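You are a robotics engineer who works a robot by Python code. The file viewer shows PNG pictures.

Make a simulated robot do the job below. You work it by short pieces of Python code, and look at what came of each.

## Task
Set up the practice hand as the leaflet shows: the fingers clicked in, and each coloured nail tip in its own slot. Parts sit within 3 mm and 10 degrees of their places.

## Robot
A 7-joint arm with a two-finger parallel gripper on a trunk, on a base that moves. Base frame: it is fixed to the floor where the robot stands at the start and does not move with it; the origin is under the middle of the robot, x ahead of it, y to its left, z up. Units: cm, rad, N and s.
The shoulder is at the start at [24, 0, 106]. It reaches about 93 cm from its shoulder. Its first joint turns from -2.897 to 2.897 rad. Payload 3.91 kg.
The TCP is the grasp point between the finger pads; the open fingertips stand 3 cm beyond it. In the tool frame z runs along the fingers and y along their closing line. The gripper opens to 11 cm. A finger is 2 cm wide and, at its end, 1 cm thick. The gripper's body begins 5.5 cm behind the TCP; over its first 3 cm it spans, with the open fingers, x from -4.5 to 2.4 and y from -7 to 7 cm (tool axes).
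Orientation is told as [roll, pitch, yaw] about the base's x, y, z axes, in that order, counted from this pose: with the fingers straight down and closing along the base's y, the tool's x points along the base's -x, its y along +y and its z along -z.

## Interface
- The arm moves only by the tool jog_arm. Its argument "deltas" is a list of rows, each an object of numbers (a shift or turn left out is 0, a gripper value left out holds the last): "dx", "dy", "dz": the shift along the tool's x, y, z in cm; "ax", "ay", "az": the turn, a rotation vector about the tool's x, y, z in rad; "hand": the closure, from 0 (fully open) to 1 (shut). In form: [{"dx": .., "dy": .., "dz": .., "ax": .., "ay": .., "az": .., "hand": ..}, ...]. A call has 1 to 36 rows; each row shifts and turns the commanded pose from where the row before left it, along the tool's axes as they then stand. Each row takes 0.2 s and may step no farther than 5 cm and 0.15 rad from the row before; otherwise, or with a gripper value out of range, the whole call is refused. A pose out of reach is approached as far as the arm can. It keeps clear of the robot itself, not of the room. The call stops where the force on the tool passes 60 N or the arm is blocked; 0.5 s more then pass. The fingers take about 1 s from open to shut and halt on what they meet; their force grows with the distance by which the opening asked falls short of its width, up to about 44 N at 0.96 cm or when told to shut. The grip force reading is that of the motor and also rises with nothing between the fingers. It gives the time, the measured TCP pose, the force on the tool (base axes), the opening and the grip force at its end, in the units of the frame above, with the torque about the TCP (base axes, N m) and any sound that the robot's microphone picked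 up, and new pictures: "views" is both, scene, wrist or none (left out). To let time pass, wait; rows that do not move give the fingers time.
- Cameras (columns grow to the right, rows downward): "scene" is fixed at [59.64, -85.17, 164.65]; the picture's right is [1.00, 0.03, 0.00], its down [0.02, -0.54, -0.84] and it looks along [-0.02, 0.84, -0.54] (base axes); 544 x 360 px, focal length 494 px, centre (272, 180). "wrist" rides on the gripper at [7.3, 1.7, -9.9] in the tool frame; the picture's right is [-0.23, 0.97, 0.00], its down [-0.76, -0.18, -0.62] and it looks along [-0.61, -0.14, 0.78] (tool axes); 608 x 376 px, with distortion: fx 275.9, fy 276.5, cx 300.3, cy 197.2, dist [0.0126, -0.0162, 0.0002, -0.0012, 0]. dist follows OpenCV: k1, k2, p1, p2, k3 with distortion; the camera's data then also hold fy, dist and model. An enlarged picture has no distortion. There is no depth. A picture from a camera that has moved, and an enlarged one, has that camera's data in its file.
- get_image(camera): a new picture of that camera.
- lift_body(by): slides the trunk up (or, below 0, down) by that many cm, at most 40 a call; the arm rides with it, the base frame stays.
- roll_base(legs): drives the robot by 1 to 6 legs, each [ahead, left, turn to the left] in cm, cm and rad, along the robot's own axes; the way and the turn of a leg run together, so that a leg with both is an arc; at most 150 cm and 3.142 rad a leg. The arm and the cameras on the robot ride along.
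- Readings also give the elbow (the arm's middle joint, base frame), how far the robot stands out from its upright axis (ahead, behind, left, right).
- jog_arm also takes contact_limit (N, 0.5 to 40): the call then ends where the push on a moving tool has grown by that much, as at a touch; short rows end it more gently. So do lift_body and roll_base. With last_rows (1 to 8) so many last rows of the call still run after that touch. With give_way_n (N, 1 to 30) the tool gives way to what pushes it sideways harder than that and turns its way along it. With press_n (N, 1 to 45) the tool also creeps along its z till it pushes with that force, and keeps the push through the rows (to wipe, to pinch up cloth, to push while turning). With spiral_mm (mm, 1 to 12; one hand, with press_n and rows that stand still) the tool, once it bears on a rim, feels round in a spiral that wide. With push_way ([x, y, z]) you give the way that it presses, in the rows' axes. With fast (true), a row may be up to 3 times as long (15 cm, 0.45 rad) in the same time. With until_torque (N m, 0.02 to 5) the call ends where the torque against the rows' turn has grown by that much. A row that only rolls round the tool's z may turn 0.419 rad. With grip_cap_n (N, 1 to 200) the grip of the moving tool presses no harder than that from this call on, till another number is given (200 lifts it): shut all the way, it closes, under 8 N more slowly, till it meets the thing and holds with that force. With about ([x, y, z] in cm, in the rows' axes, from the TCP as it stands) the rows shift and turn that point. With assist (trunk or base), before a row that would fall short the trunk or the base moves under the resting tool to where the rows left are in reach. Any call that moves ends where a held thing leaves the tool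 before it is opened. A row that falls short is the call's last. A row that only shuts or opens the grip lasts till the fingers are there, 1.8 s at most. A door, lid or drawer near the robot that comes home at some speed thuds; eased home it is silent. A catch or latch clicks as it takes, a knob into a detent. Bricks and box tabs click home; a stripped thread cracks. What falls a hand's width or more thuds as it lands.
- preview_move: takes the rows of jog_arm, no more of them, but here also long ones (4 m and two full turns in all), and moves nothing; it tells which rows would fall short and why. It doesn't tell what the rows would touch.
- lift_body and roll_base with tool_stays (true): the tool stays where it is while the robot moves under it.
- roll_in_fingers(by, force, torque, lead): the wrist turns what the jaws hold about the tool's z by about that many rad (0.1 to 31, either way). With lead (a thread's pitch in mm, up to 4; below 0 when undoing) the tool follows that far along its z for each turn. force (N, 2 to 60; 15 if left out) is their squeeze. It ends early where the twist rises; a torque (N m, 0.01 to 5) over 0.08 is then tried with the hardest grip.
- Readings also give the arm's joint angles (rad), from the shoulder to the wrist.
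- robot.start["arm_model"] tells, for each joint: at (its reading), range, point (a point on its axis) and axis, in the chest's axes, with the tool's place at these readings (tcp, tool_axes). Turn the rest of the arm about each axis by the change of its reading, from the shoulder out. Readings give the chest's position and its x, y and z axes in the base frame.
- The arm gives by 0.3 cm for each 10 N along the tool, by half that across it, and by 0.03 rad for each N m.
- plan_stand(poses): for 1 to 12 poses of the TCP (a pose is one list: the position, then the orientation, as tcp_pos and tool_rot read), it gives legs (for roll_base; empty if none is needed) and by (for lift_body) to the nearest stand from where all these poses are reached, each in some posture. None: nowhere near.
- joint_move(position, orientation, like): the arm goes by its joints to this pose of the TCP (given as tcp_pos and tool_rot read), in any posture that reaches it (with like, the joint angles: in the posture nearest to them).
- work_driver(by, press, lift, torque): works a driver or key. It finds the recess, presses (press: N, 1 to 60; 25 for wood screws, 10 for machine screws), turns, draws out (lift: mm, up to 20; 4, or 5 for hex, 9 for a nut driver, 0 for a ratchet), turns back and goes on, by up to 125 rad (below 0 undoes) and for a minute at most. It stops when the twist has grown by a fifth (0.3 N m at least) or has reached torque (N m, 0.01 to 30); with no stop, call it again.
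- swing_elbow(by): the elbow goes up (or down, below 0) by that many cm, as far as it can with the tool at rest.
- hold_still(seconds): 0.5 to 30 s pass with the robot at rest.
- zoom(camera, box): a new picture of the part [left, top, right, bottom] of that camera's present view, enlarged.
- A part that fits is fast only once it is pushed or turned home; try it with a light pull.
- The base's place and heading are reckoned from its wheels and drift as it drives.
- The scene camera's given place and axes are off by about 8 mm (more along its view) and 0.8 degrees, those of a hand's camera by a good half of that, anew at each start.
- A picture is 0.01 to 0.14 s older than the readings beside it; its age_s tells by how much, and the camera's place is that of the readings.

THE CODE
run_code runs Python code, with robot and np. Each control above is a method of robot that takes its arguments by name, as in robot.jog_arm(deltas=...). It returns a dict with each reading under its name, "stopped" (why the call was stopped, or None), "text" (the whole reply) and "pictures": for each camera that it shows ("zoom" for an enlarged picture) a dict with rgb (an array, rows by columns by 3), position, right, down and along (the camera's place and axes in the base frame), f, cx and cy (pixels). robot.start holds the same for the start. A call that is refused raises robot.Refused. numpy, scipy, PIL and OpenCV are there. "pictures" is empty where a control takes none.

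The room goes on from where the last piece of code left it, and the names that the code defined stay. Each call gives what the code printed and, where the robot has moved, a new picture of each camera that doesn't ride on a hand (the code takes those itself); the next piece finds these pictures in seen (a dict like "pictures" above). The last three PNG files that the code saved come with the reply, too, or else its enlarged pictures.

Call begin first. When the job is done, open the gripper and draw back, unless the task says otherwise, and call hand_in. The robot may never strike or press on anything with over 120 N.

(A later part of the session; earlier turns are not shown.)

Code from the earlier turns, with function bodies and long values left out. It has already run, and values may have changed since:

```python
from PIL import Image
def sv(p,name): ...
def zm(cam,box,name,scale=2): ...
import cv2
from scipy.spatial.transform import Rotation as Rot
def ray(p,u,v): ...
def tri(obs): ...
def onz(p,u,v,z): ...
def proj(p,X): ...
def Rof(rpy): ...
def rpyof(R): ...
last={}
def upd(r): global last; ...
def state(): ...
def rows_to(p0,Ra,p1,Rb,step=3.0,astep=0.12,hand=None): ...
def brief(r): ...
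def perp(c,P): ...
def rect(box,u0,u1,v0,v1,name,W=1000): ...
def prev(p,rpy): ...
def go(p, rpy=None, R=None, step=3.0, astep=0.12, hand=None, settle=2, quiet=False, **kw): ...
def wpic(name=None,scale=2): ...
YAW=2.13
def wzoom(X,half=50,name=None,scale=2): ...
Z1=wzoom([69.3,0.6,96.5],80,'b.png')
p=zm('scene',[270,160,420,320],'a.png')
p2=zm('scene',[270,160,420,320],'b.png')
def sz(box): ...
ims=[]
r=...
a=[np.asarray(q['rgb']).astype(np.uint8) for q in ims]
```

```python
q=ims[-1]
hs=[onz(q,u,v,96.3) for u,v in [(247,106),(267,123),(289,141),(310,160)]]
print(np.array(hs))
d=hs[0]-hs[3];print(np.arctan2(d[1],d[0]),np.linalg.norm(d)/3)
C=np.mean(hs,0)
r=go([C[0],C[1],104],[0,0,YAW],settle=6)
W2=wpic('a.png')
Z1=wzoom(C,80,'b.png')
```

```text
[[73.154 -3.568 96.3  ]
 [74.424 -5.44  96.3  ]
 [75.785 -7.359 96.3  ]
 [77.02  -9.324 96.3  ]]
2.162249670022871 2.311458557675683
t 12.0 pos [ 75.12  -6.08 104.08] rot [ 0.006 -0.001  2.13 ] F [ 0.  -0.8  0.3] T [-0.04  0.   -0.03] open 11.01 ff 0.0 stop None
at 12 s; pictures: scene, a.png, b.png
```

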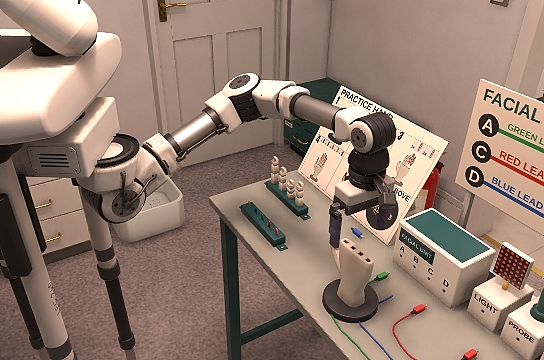

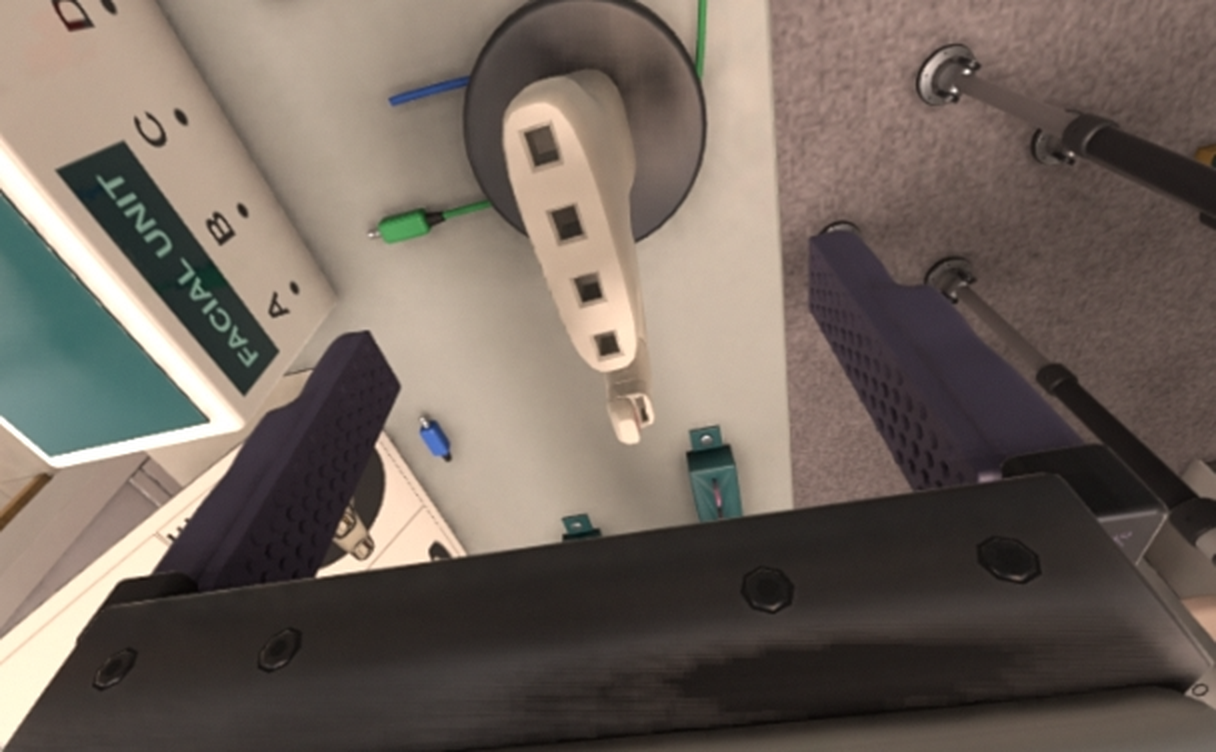

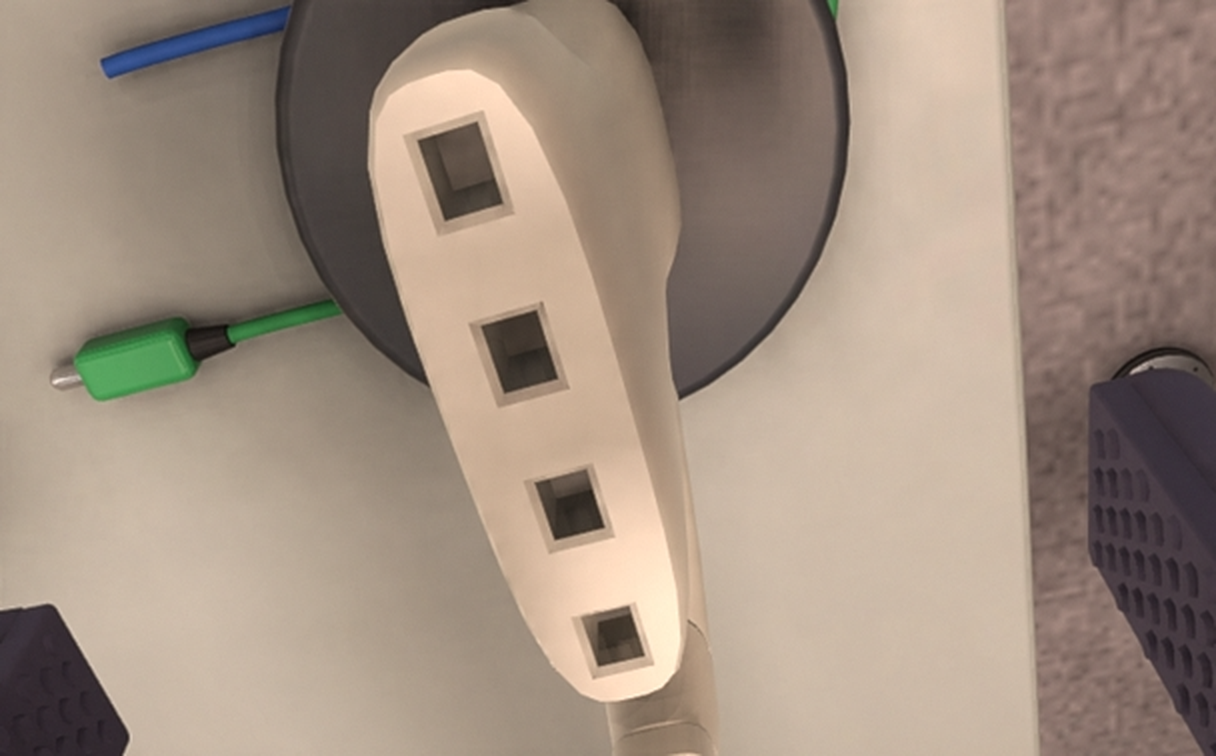

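```python
cal=[Z1]
def look(target,rpy,dist=8,off=(0,0)):
    R=Rof(rpy)
    p=np.array(target)-R[:,2]*dist+R[:,0]*off[0]+R[:,1]*off[1]
    return p
poses=[([0,0,YAW+0.7],9,(0,0)),([0,0,YAW-0.7],9,(0,0)),([0,0,YAW-1.4],9,(0,0)),([0,0,YAW],14,(1,3)),([0,0,YAW],9,(2,-3)),
       ([0.25,0,YAW],10,(0,0)),([-0.2,0,YAW],10,(0,0)),([0,0.2,YAW],10,(0,0)),([0,-0.25,YAW],10,(0,0)),([0,0,YAW],8,(1.5,0))]
for rpy,dist,off in poses:
    r=go(look(C,rpy,dist,off),rpy,settle=6)
    if r['stopped']: break
    cal.append(wzoom(C,80))
a=[np.asarray(q['rgb']).astype(np.uint8) for q in cal]
while len(a)<12:a.append(a[0]*0)
Image.fromarray(np.vstack([np.hstack(a[i:i+3]) for i in range(0,12,3)])).save('a.png')
```

```text
t 14.5 pos [ 75.17  -6.76 105.27] rot [-0.001  0.005  2.825] F [ 0.1 -0.8  0.4] T [-0.01  0.02 -0.03] open 11.01 ff 0.0 stop None
t 18.2 pos [ 75.09  -6.4  105.23] rot [-0.001  0.003  1.431] F [ 0.4 -0.1  0. ] T [-0.01  0.04  0.  ] open 11.01 ff 0.1 stop None
t 20.7 pos [ 75.16  -6.29 105.19] rot [ 0.007 -0.003  0.731] F [-0.2  0.4 -0.6] T [-0.03  0.    0.02] open 11.01 ff 0.1 stop None
t 24.4 pos [ 73.15  -8.96 110.46] rot [0.001 0.003 2.128] F [ 0.   0.6 -0.6] T [0.04 0.04 0.04] open 11.01 ff 0.0 stop None
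t 26.3 pos [ 78.55  -6.49 105.04] rot [0.001 0.003 2.128] F [ 0.3 -0.1  0.2] T [ 0.    0.   -0.03] open 11.01 ff 0.1 stop None
t 28.2 pos [ 77.15  -5.16 106.36] rot [0.251 0.001 2.128] F [ 0.2 -1.   0.2] T [ 0.02 -0.03  0.02] open 11.01 ff 0.0 stop None
t 30.3 pos [ 73.47  -7.49 105.79] rot [-0.203 -0.005  2.135] F [-0.1  0.1  0. ] T [ 0.    0.02 -0.01] open 11.01 ff 0.1 stop None
t 32.2 pos [ 73.94  -4.53 106.31] rot [-0.002  0.203  2.128] F [-0.5  0.   0.1] T [-0.02  0.04  0.02] open 11.01 ff 0.1 stop None
t 34.3 pos [ 76.55  -8.66 106.01] rot [ 0.003 -0.248  2.13 ] F [ 0.5 -0.4  1. ] T [0.02 0.02 0.01] open 11.01 ff 0.0 stop None
t 36.2 pos [ 75.9   -7.67 104.2 ] rot [ 0.003 -0.005  2.127] F [ 0.7 -0.2  0. ] T [-0.02 -0.03  0.  ] open 11.01 ff 0.0 stop None
at 36 s; pictures: scene, a.png
```

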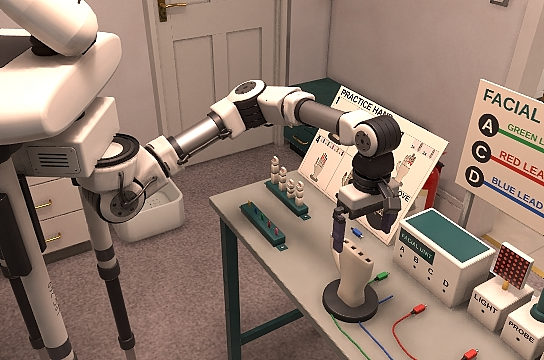

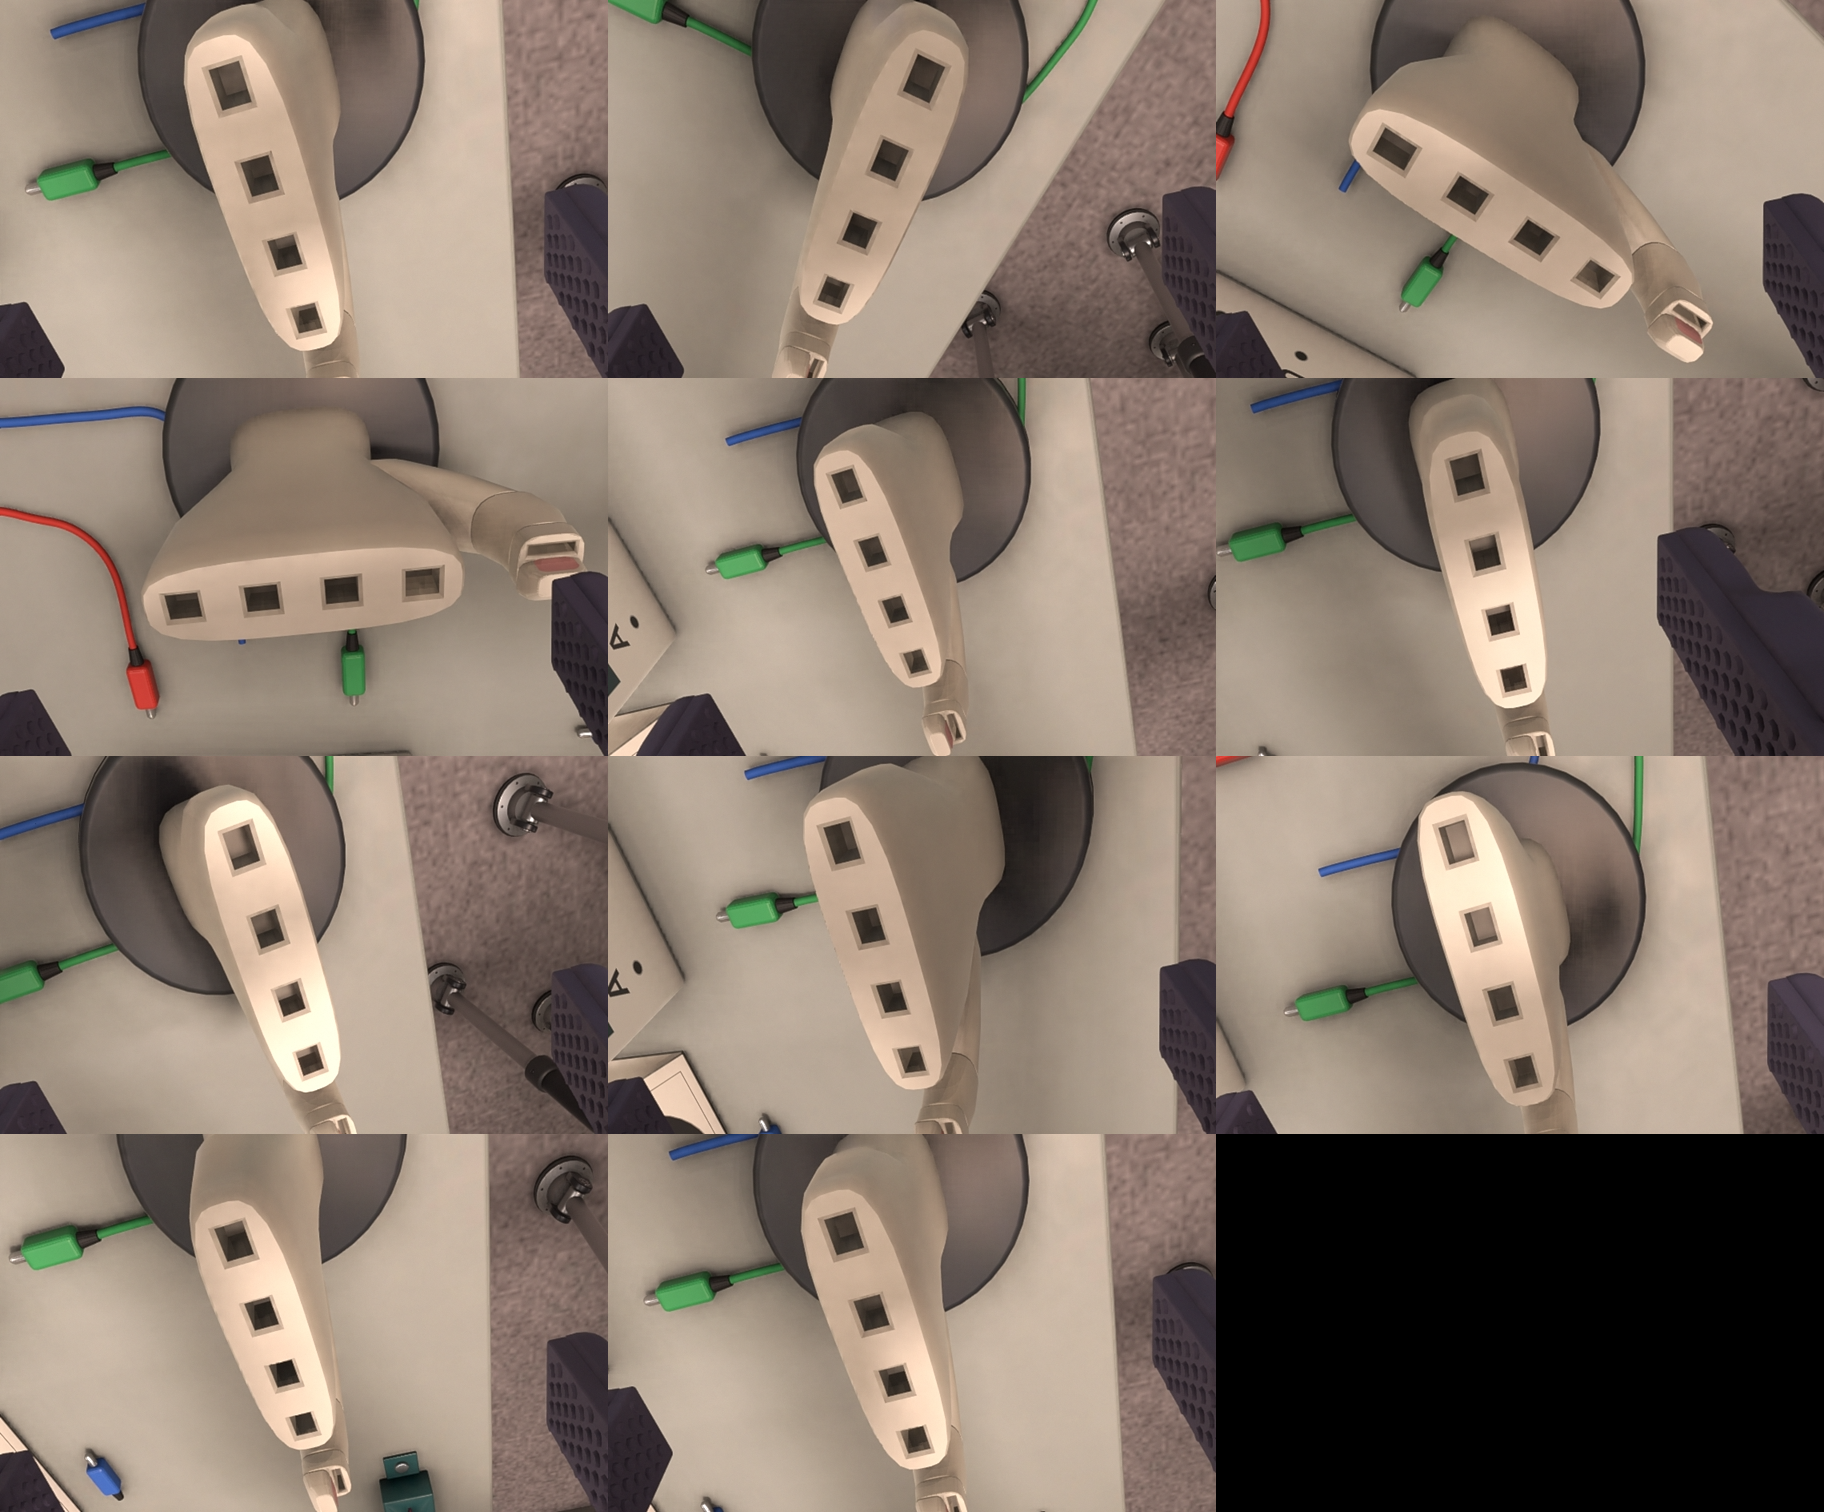

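```python
from scipy import ndimage as ndi
from scipy.optimize import least_squares
seeds=[[(305,319),(284,253),(259,176),(229,86)],
[(831,293),(857,231),(889,160),(926,80)],
[(1598,277),(1534,238),(1467,195),(1395,148)],
[(423,582),(342,590),(262,598),(183,605)],
[(915,661),(894,609),(871,550),(846,486)],
[(1515,678),(1501,620),(1486,552),(1467,473)],
[(310,1061),(289,1000),(267,929),(241,848)],
[(909,1060),(889,997),(868,926),(842,842)],
[(1521,1072),(1503,1002),(1482,927),(1458,841)],
[(302,1423),(284,1373),(261,1313),(233,1241)],
[(915,1439),(894,1381),(871,1312),(843,1231)]]
def quadfit(pic,u,v,rad=34,thr=0.92):
    g=np.asarray(pic['rgb']).astype(float).mean(2)
    k=4
    x0,y0=int(u)-rad,int(v)-rad
    ys,xs=np.mgrid[0:2*rad*k,0:2*rad*k]
    sub=ndi.map_coordinates(ndi.gaussian_filter(g,0.6),[y0+ys/k,x0+xs/k],order=3,mode='nearest')
    ref=np.percentile(sub,70)
    # radial search for the outer rim
    m=sub<ref*0.62
    lab,n=ndi.label(m);c=lab[rad*k,rad*k]
    best=None
    for t in (thr,0.9,0.88,0.86):
        m=sub<ref*t;lab,n=ndi.label(m);c=lab[rad*k,rad*k]
        if c==0: continue
        mm=ndi.binary_fill_holes(lab==c)
        if mm[0].any() or mm[-1].any() or mm[:,0].any() or mm[:,-1].any(): continue
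        best=mm;break
    if best is None: return None
    cnt=max(cv2.findContours(best.astype(np.uint8),cv2.RETR_EXTERNAL,cv2.CHAIN_APPROX_NONE)[0],key=len)
    for eps in np.arange(4,40,1):
        ap=cv2.approxPolyDP(cv2.convexHull(cnt),eps,True)
        if len(ap)<=4:break
    if len(ap)!=4:return None
    ap=ap[:,0].astype(float);P=cnt[:,0].astype(float);L=[]
    for i in range(4):
        a,b=ap[i],ap[(i+1)%4];t=(b-a)/np.linalg.norm(b-a);nn=np.array([-t[1],t[0]])
        s=(P-a)@t/np.linalg.norm(b-a);sel=(s>0.15)&(s<0.85)&(np.abs((P-a)@nn)<10)
        vx,vy,cx,cy=cv2.fitLine(P[sel].astype(np.float32),cv2.DIST_HUBER,0,0.01,0.01).ravel()
        L.append(np.cross([cx,cy,1],[cx+vx,cy+vy,1]))
    Q=np.array([np.cross(L[i],L[(i+1)%4]) for i in range(4)]);Q=Q[:,:2]/Q[:,2:]
    Q=Q/k+[x0,y0]
    h=np.c_[Q,np.ones(4)];c=np.cross(np.cross(h[0],h[2]),np.cross(h[1],h[3]))
    return Q,c[:2]/c[2]
det=[];vis=[]
for i,(pc,sd) in enumerate(zip(cal,seeds)):
    im=np.asarray(pc['rgb']).astype(np.uint8).copy();row=[]
    for (u,v) in sd:
        u-=608*(i%3);v-=378*(i//3)
        q=quadfit(pc,u,v);row.append(q)
        if q is not None: cv2.polylines(im,[np.int32(q[0]*16)],True,(255,0,0),1,cv2.LINE_AA,4)
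    det.append(row);vis.append(im)
vis.append(im*0)
print(cal[0]['rgb'].shape)
Image.fromarray(np.vstack([np.hstack(vis[i:i+3]) for i in range(0,12,3)])).save('a.png')
```

```text
(378, 608, 3)
at 36 s; pictures: a.png
```

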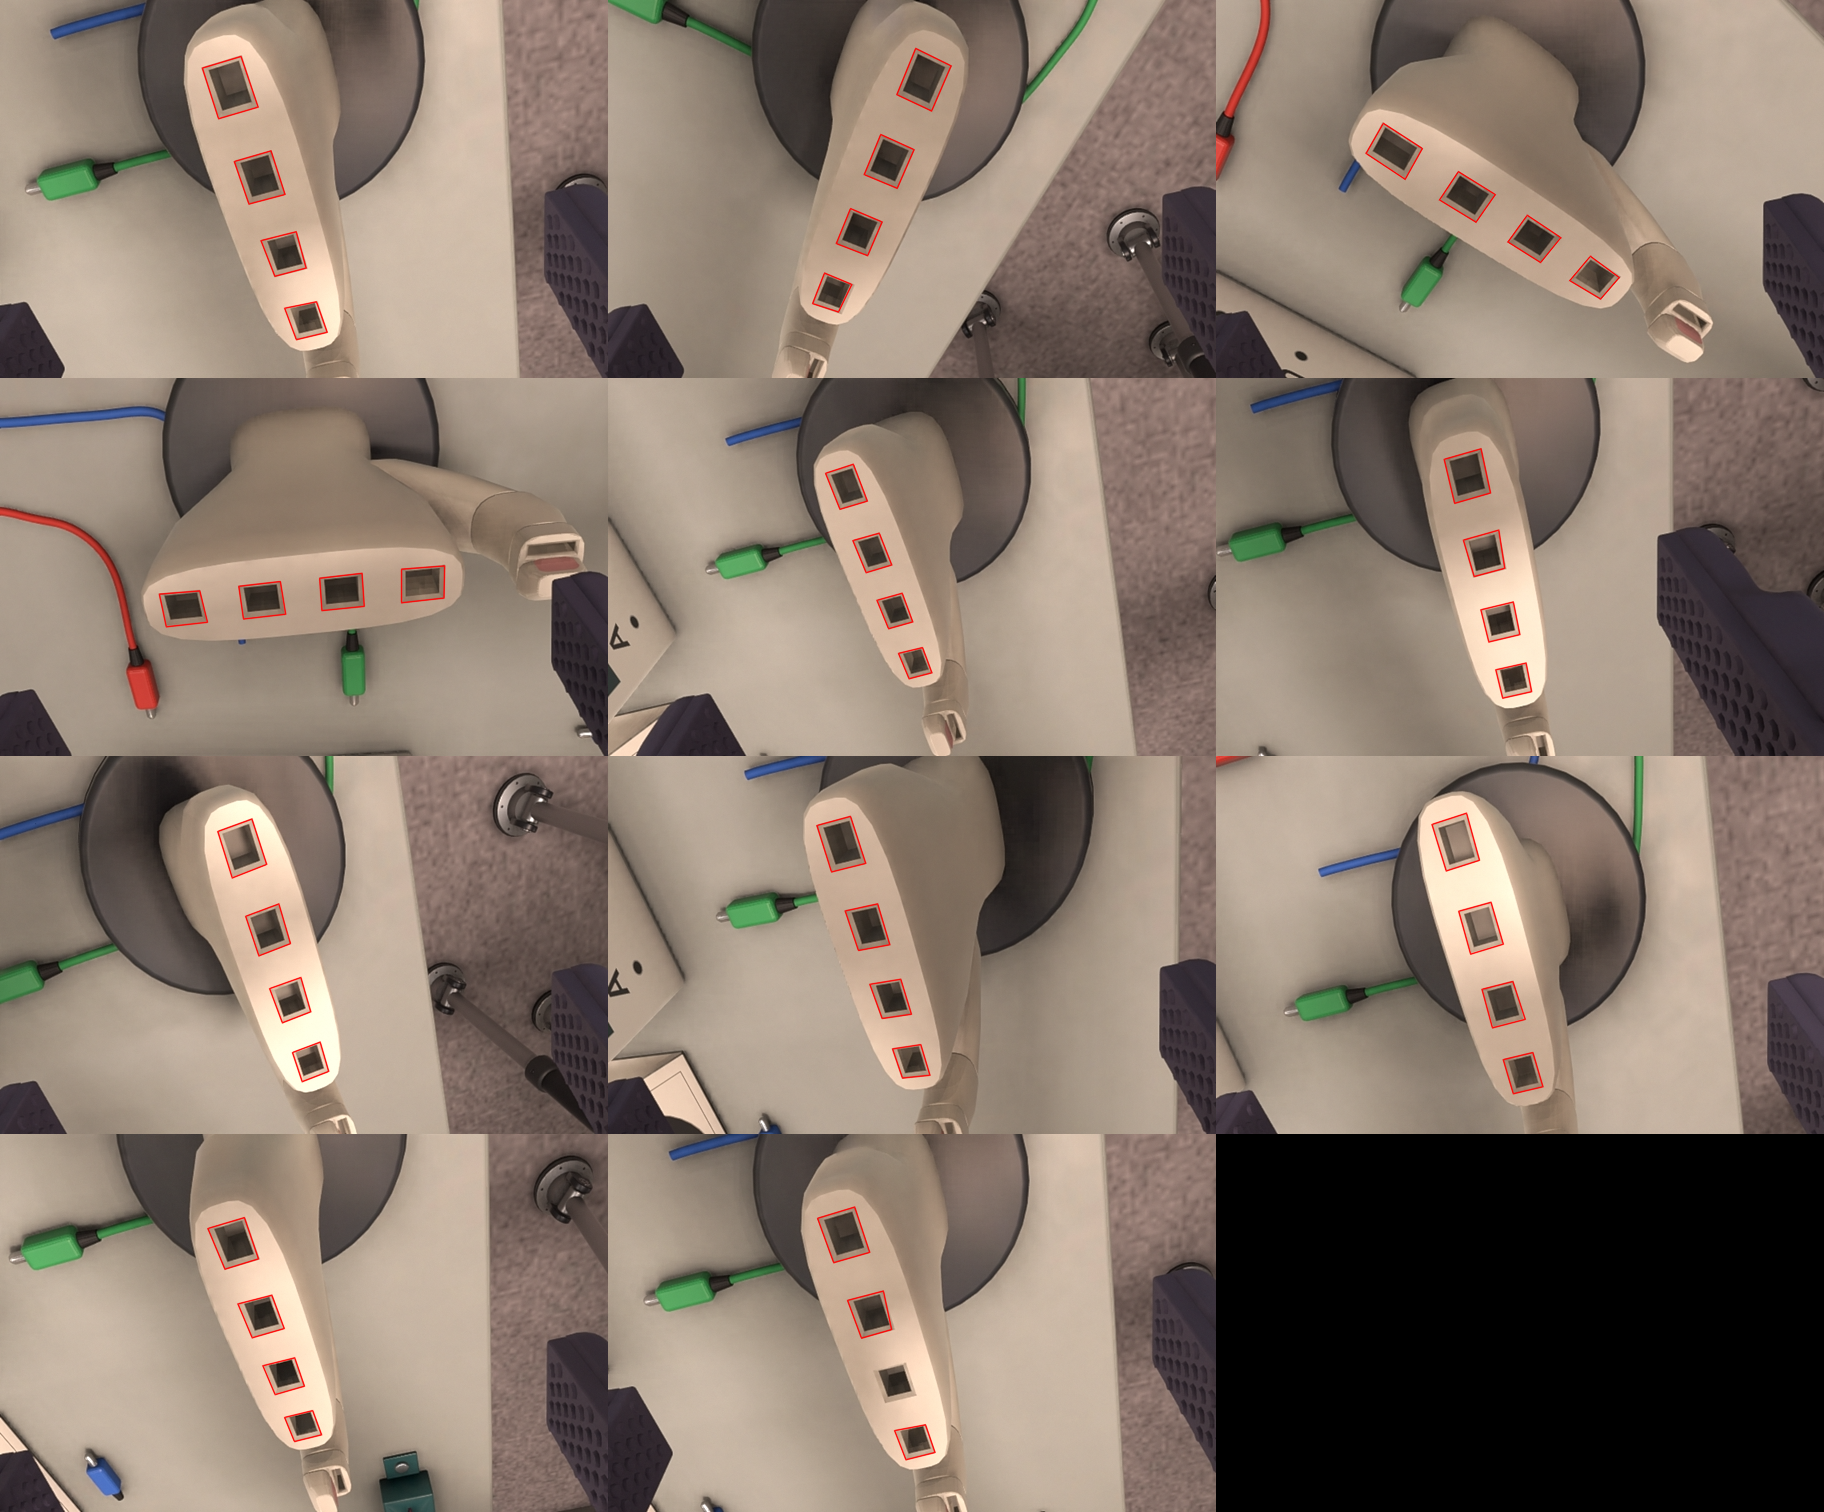

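```python
# nominal camera in tool frame
def camtool(p):
    R=p['R'];return R.T@(p['position']-p['tcp']),R.T@np.c_[p['right'],p['down'],p['along']]
ct=np.array([camtool(p)[0] for p in cal]);print(ct.mean(0),ct.std(0))
cR=Rot.from_matrix([camtool(p)[1] for p in cal]).mean().as_matrix();print(cR)
ct0=ct.mean(0)
def fixed(p,x):
    # corrected camera for picture p
    Rg=np.c_[p['right'],p['down'],p['along']];Rg=Rot.from_matrix(Rg).as_matrix()
    Rt=Rg@cR.T
    q=dict(p);q['position']=np.array(p['position'])+Rt@x[:3]
    Rn=Rg@Rot.from_rotvec(x[3:6]).as_matrix()
    q['right'],q['down'],q['along']=Rn.T
    return q
def holes(y):
    c=y[:3];e=np.array([np.cos(y[3]),np.sin(y[3]),0])
    return np.array([c+e*y[4]*k for k in (1.5,0.5,-0.5,-1.5)]),e
def res(x):
    H,e=holes(x[6:11]);n=np.array([-e[1],e[0],0]);out=[]
    for p,row in zip(cal,det):
        q=fixed(p,x)
        for h,d in zip(H,row):
            if d is None: continue
            out+=list(proj(q,h)-d[1])
    return np.array(out)
x0=np.r_[np.zeros(6),C,2.16,2.3]
s=least_squares(res,x0);print(s.x,np.sqrt(np.mean(s.fun**2)))
J=s.jac;print(np.sqrt(np.diag(np.linalg.inv(J.T@J)))*np.sqrt(np.mean(s.fun**2))*2)
print(np.round(s.fun[:80].reshape(-1,8),1))
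XC=s.x[:6].copy();HY=s.x[6:11].copy()
q=fixed(cal[0],XC)
for d in det[0]:
    P=np.array([onz(q,*c,HY[2]) for c in d[0]]);print(np.linalg.norm(P-np.roll(P,1,0),axis=1))
```

```text
[ 7.291  1.721 -9.874] [0.07  0.077 0.074]
[[-0.227 -0.762 -0.607]
 [ 0.974 -0.178 -0.141]
 [-0.    -0.623  0.782]]
[ 0.329  0.204  0.645 -0.025  0.012  0.006 75.412 -5.852 96.779  2.174  2.351] 1.5674287194610421
[0.215 0.194 0.251 0.01  0.01  0.011 0.032 0.031 0.108 0.013 0.033]
[[-0.1 -1.1 -0.1 -1.4 -0.2 -1.2 -0.4 -1.9]
 [ 2.1  1.6  1.4  1.4  2.1  1.2  3.2  0.4]
 [ 0.8 -0.3  1.4  0.3  1.4  0.7  1.2  0.7]
 [ 0.5 -0.9  1.  -0.7  0.6 -0.5 -0.2 -0.6]
 [ 1.2 -0.3  1.3 -0.1  0.9  0.1  1.  -0.2]
 [-0.6  0.3 -0.1  0.6  0.3  0.7  0.8  1.2]
 [-2.4  0.9 -2.3  1.5 -2.3  2.1 -2.3  2.7]
 [-0.2  1.6 -0.   2.1  0.3  2.3  0.1  2.7]
 [-2.7 -2.4 -3.  -2.1 -3.6 -2.7 -4.  -3.5]
 [ 1.4 -1.1  1.4 -1.2  1.9 -0.9  2.4 -1.1]]
[1.183 0.998 1.235 0.982]
[1.184 0.946 1.209 1.02 ]
[1.223 1.009 1.21  0.99 ]
[1.195 1.022 1.201 0.955]
at 36 s; pictures: none, as the robot has not moved
```

```python
r=go([66,12,108],[0,0,YAW],settle=6)
g=robot.get_image(camera='wrist');print(g.keys()); print(g['text'])
def grip(w,n=1,**kw):
    r=upd(robot.jog_arm(deltas=[{'hand':float(1-w/11.0)}]+[{}]*n,**kw));return r
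tipv=[]
for w in (6,2.5,0):
    r=grip(w,3);brief(r)
    Xw=np.array(last['tcp_pos'])+Rof(last['tool_rot'])@[0,0,2.5]
    z=wzoom(Xw,55 if w>3 else 35);z['open']=r['opening'];tipv.append(z)
for z,n in zip(tipv,'abc'):
    im=Image.fromarray(np.asarray(z['rgb']).astype(np.uint8));im.resize((im.width*2,im.height*2),Image.LANCZOS).save(n+'.png')
```

```text
t 39.1 pos [ 65.9   11.88 107.96] rot [-0.002  0.002  2.134] F [-0.2 -0.3  0.6] T [ 0.04  0.05 -0.02] open 11.01 ff 0.0 stop None
dict_keys(['stopped', 'text', 'taken', 'pictures'])
taken
t 40.9 pos [ 65.9   11.88 107.96] rot [-0.002  0.002  2.134] F [ 0.3 -0.4  0.4] T [ 0.01 -0.05  0.01] open 5.96 ff 0.1 stop None
t 42.3 pos [ 65.9   11.88 107.96] rot [-0.002  0.002  2.134] F [-0.7 -0.3  0.3] T [ 0.01  0.02 -0.03] open 2.47 ff 0.0 stop None
t 43.7 pos [ 65.9   11.88 107.96] rot [-0.002  0.002  2.134] F [0.2 1.2 0.4] T [ 0.01  0.01 -0.03] open 0.03 ff 33.7 stop None
at 44 s; pictures: scene, a.png, b.png, c.png
```

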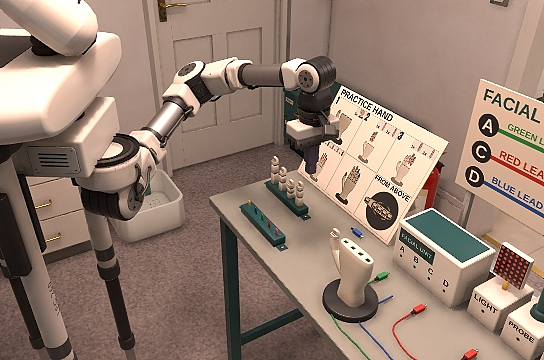

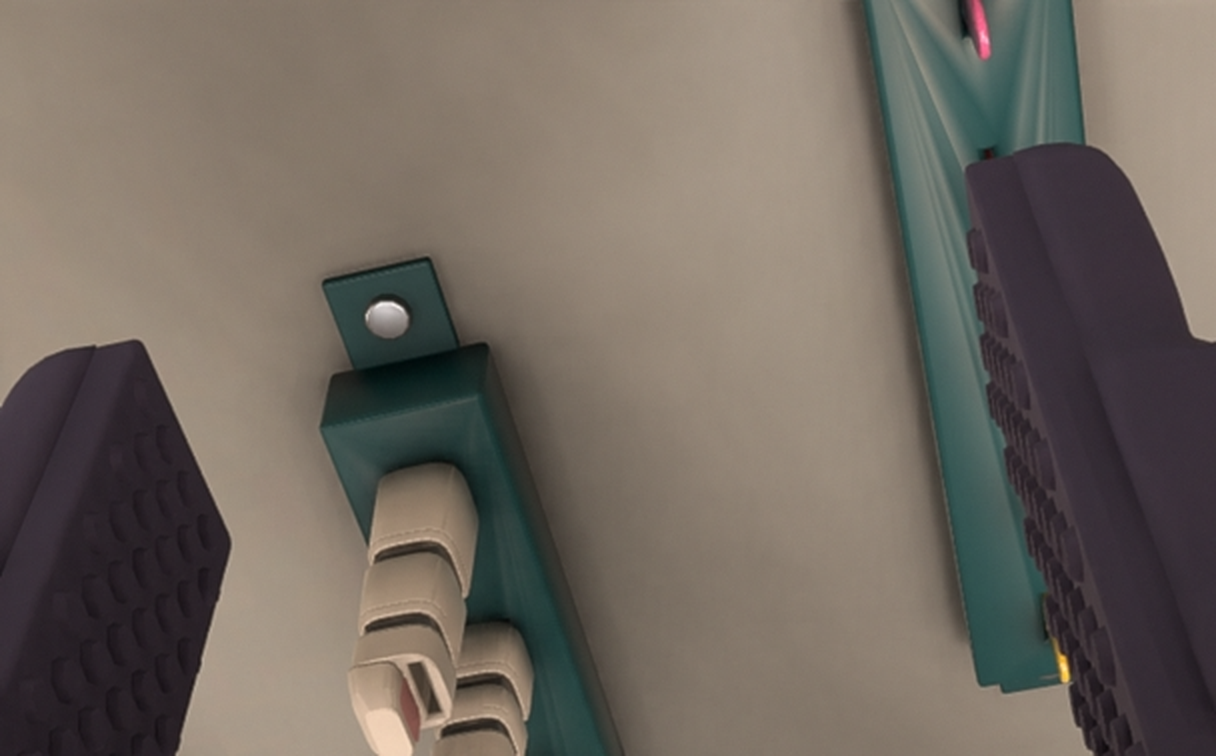

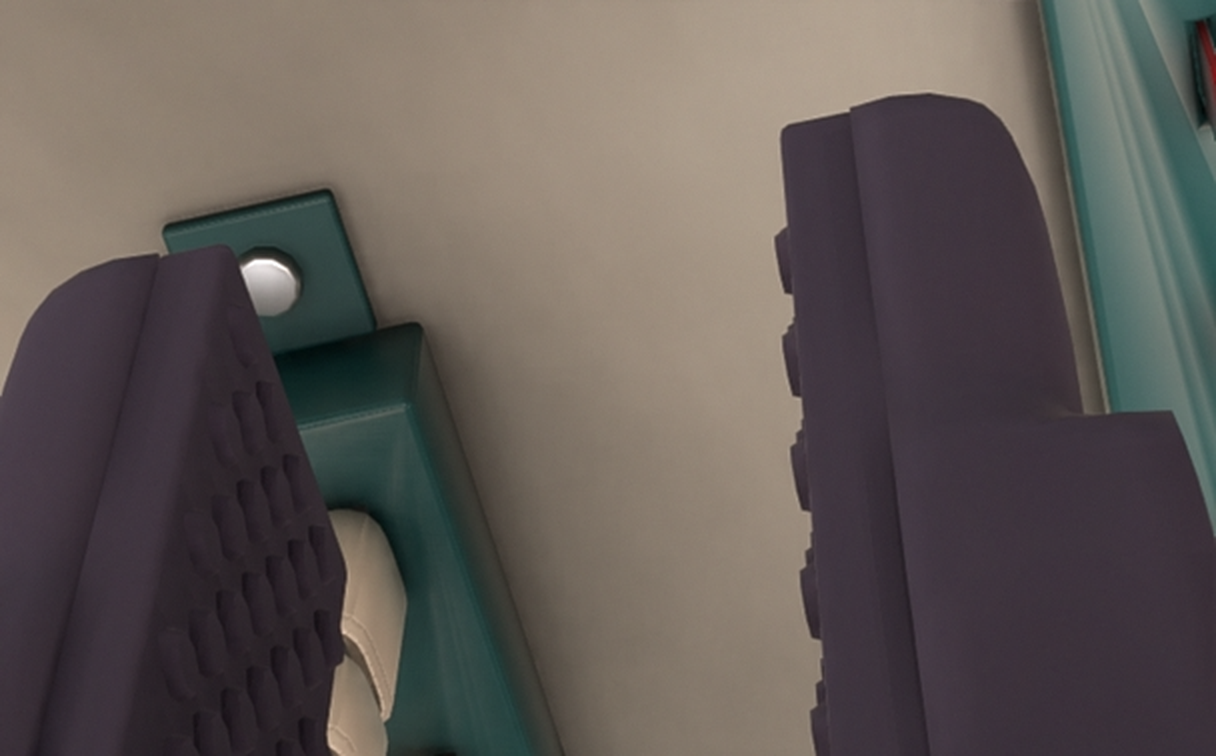

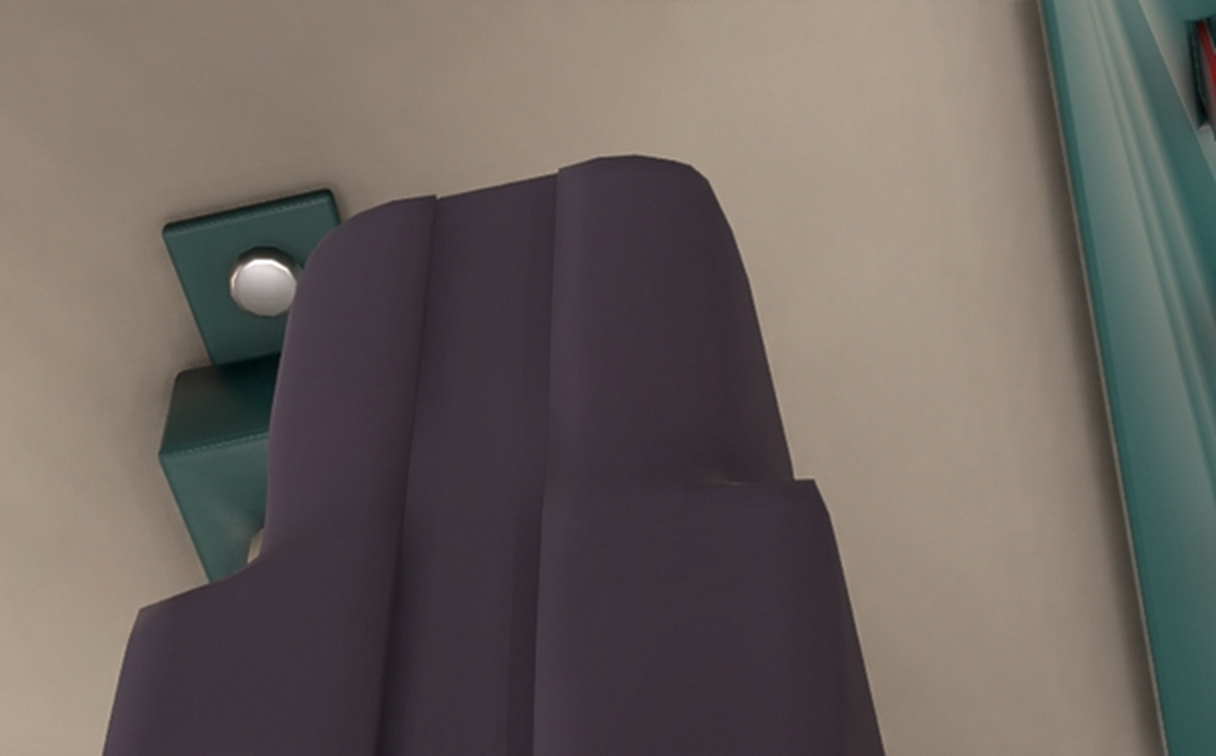

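```python
for z in tipv: print(camtool(z)[0],camtool(z['full']|{'R':z['R'],'tcp':z['tcp']})[0], z['position'],z['f'],z['cx'],z['cy'])
for z in cal: print(camtool(z)[0], Rot.from_matrix(cR.T@camtool(z)[1]).as_rotvec(), z['position']-z['full']['position'])
```

```text
[ 7.265  1.823 -9.899] [ 7.265  1.823 -9.899] [ 68.21   4.77 117.87] 943.4 311.5 312.1
[ 7.265  1.823 -9.899] [ 7.265  1.823 -9.899] [ 68.21   4.77 117.87] 1471.2 315.9 381.2
[ 7.265  1.823 -9.899] [ 7.265  1.823 -9.899] [ 68.21   4.77 117.87] 1471.2 315.9 381.2
[ 7.319  1.732 -9.777] [ 0.001 -0.003 -0.002] [0. 0. 0.]
[ 7.149  1.621 -9.776] [0.001 0.    0.001] [0. 0. 0.]
[ 7.274  1.667 -9.9  ] [-0.002  0.002 -0.001] [0. 0. 0.]
[ 7.45   1.659 -9.961] [-0.001 -0.     0.001] [0. 0. 0.]
[ 7.304  1.667 -9.856] [ 0.001 -0.001  0.001] [0. 0. 0.]
[ 7.34   1.666 -9.886] [ 0.001  0.001 -0.002] [0. 0. 0.]
[ 7.317  1.71  -9.877] [ 0.     0.    -0.001] [0. 0. 0.]
[  7.285   1.748 -10.004] [0.002 0.001 0.002] [0. 0. 0.]
[ 7.244  1.832 -9.947] [-0.003  0.     0.001] [0. 0. 0.]
[ 7.276  1.735 -9.78 ] [ 0.001 -0.002  0.001] [0. 0. 0.]
[ 7.247  1.893 -9.851] [-0.001  0.001 -0.002] [0. 0. 0.]
at 44 s; pictures: none, as the robot has not moved
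```

```python
def toolpose(p,w=1.0):
    Rg=Rot.from_matrix(np.c_[p['right'],p['down'],p['along']]).as_matrix();Rt=Rg@cR.T
    Rm=p['R']@Rot.from_rotvec(w*Rot.from_matrix(p['R'].T@Rt).as_rotvec()).as_matrix()
    pc=w*np.array(p['position'])+(1-w)*(p['tcp']+p['R']@ct0)
    return pc-Rm@ct0,Rm
def fixed(p,x=None,w=1.0,tool=False):
    if x is None:x=XC
    t,R=toolpose(p,w) if not tool else (np.zeros(3),np.eye(3))
    q=dict(p);q['position']=t+R@(ct0+x[:3])
    q['right'],q['down'],q['along']=(R@cR@Rot.from_rotvec(x[3:6]).as_matrix()).T
    return q
tp=[(0,(95,346),'s',-1),(0,(1013,153),'s',1),(1,(158,254),'s',-1),(1,(850,107),'s',1),(2,(437,195),'s',-1),(2,(559,169),'s',1),
    (0,(139,338),'n',-1),(0,(965,165),'n',1),(1,(232,242),'n',-1),(1,(780,126),'n',1),(0,(232,541),'f',-1),(1,(348,575),'f',-1)]
def res2(x,w,tips=True):
    H,e=holes(x[6:11]);out=[]
    for p,row in zip(cal,det):
        q=fixed(p,x,w)
        for h,d in zip(H,row):
            if d is None: continue
            out+=list((proj(q,h)-d[1])/3)
    a,zt,s_,n_,a2=x[11:16]
    for i,uv,k,sg in tp:
        z=tipv[i];q=fixed(z,x,tool=True);o=z['open']/2
        P={'s':[a2,sg*(o+s_),zt],'n':[a,sg*(o+n_),zt],'f':[-a,sg*(o+n_),zt]}[k]
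        out+=list((proj(q,P)-(np.array(uv)/2-0.25))/2*(1 if tips else 1e-4))
    out+=[(zt-3)/0.3,(a-1)/0.2,(a2-1)/0.2]
    return np.array(out)
for tips in (False,True):
  for w in (0,0.5,0.75,1):
    s=least_squares(res2,np.r_[XC,HY,1,3,0.3,0,1],args=(w,tips));print(w,s.x,np.sqrt(np.mean(s.fun[:86]**2))*3)
print(s.fun[86:]*2)
```

```text
0 [ 0.059  0.192  0.572 -0.017  0.009 -0.007 75.481 -5.818 97.04   2.185  2.313  1.     3.     0.367  0.109  1.   ] 2.0495323892308823
0.5 [ 0.182  0.196  0.63  -0.021  0.011 -0.001 75.446 -5.836 96.908  2.179  2.329  1.     3.     0.37   0.108  1.   ] 1.48768983150011
0.75 [ 0.252  0.199  0.643 -0.023  0.011  0.003 75.429 -5.844 96.844  2.177  2.339  1.     3.     0.374  0.11   1.   ] 1.4352755433465423
1 [ 0.329  0.204  0.645 -0.025  0.012  0.006 75.412 -5.852 96.779  2.174  2.351  1.     3.     0.378  0.113  1.   ] 1.567428719460274
0 [-0.411  0.347  1.014 -0.007 -0.005 -0.005 75.472 -5.818 97.012  2.176  2.24   0.944  2.976  0.315  0.02   0.967] 2.2716527086259966
0.5 [-0.387  0.279  1.084 -0.006  0.    -0.003 75.438 -5.835 96.893  2.177  2.245  0.946  3.085  0.317  0.022  0.969] 1.8385460289873556
0.75 [-0.376  0.244  1.111 -0.005  0.003 -0.002 75.421 -5.842 96.834  2.177  2.248  0.947  3.135  0.318  0.023  0.97 ] 1.848505193549538
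1 [-0.366  0.209  1.133 -0.004  0.005 -0.001 75.404 -5.85  96.775  2.178  2.251  0.948  3.181  0.32   0.024  0.971] 2.017409532124063
[ 0.705 -0.811 -0.773 -0.165  5.456 -1.69  -4.66   1.44  -4.848  0.743  6.474 -1.409 -1.506  0.538  1.557 -0.035  0.218  0.027 -2.004  1.15  -1.91
  2.151  0.92  -0.021  1.209 -0.517 -0.286]
at 44 s; pictures: none, as the robot has not moved
```

```python
def res2(x,w,tips=True):
    H,e=holes(x[6:11]);out=[]
    for p,row in zip(cal,det):
        q=fixed(p,x,w)
        for h,d in zip(H,row):
            if d is None: continue
            out+=list((proj(q,h)-d[1])/3)
    a,zt,s_,n_,a2,o0,o1,o2=x[11:19]
    for i,uv,k,sg in tp:
        z=tipv[i];q=fixed(z,x,tool=True);o=z['open']/2+[o0,o1,o2][i]
        P={'s':[a2,sg*(o+s_),zt],'n':[a,sg*(o+n_),zt],'f':[-a,sg*(o+n_),zt]}[k]
        out+=list((proj(q,P)-(np.array(uv)/2-0.25))/2)
    out+=[(zt-3)/0.2,(a-1)/0.2,(a2-1)/0.2,o0/0.025,o1/0.025,o2/1]
    out+=list(x[:3]/0.6)+list(x[3:6]/0.01)
    return np.array(out)
for w in (0.5,0.65,1):
    s=least_squares(res2,np.r_[XC,HY,1,3,0.3,0,1,0,0,0],args=(w,tips));print(w,s.x,np.sqrt(np.mean(s.fun[:86]**2))*3)
    print(s.fun[86:]*2)
s=least_squares(res2,np.r_[XC,HY,1,3,0.3,0,1,0,0,0],args=(0.65,tips))
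XC=s.x[:6].copy();HY=s.x[6:11].copy()
```

```text
0.5 [-0.078  0.348  0.62  -0.011  0.001 -0.002 75.435 -5.84  96.927  2.176  2.31   0.981  3.008  0.43   0.088  1.     0.008 -0.008 -0.153] 1.5970512494925515
[ 0.366 -0.669  0.123 -0.215  0.398 -0.494  0.746  0.494  0.65  -0.253  0.693 -0.033  0.288 -0.043 -0.25   0.185 -1.333  0.052 -0.68   0.605  0.154
  1.233  0.059 -0.547  0.083 -0.195  0.     0.676 -0.668 -0.306 -0.261  1.158  2.066 -2.208  0.211 -0.334]
0.65 [-0.057  0.334  0.616 -0.011  0.002 -0.001 75.426 -5.845 96.896  2.176  2.314  0.983  3.034  0.435  0.093  1.002  0.01  -0.01  -0.157] 1.5481684714965493
[ 0.35  -0.616  0.023 -0.245  0.384 -0.452  0.763  0.453  0.677 -0.25   0.718 -0.043  0.3    0.001 -0.352  0.161 -1.315  0.082 -0.679  0.577  0.129
  1.279  0.004 -0.535  0.338 -0.173  0.022  0.801 -0.793 -0.315 -0.191  1.113  2.052 -2.205  0.465 -0.235]
1 [-0.004  0.303  0.596 -0.011  0.005 -0.    75.405 -5.854 96.822  2.176  2.326  0.988  3.09   0.449  0.104  1.008  0.014 -0.014 -0.17 ] 1.6875663298916823
[ 0.322 -0.493 -0.219 -0.314  0.343 -0.351  0.807  0.357  0.74  -0.244  0.775 -0.067  0.335  0.104 -0.596  0.107 -1.279  0.154 -0.669  0.511  0.082
  1.383 -0.13  -0.507  0.901 -0.117  0.081  1.126 -1.117 -0.339 -0.013  1.011  1.988 -2.201  1.054 -0.005]
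at 44 s; pictures: none, as the robot has not moved
```

```python
r=grip(11,1)
FC=np.array([61.2,33.3,88.5])
fv=[]
for rpy,p in [([0,0,YAW],[61.5,32.5,100]),([0,0,YAW-0.8],[60.5,32.8,100]),([0,0,YAW-1.57],[58,31.3,99])]:
    r=go(p,rpy,settle=6)
    if r['stopped']:break
    fv.append(wzoom(FC,100,'abc'[len(fv)]+'.png'))
```

```text
t 48.2 pos [ 61.66  32.57 100.02] rot [-0.002  0.002  2.134] F [ 0.2 -0.7  0.3] T [-0.01  0.01 -0.01] open 11.0 ff 0.1 stop None
t 50.9 pos [ 60.33  32.83 100.05] rot [0.    0.001 1.328] F [ 0.1 -0.4 -0.3] T [ 0.    0.01 -0.03] open 11.0 ff 0.1 stop None
t 53.6 pos [58.   31.35 98.99] rot [ 0.    -0.002  0.559] F [ 0.5 -0.6  0.1] T [ 0.    0.02 -0.02] open 11.0 ff 0.0 stop None
at 54 s; pictures: scene, a.png, b.png, c.png
```

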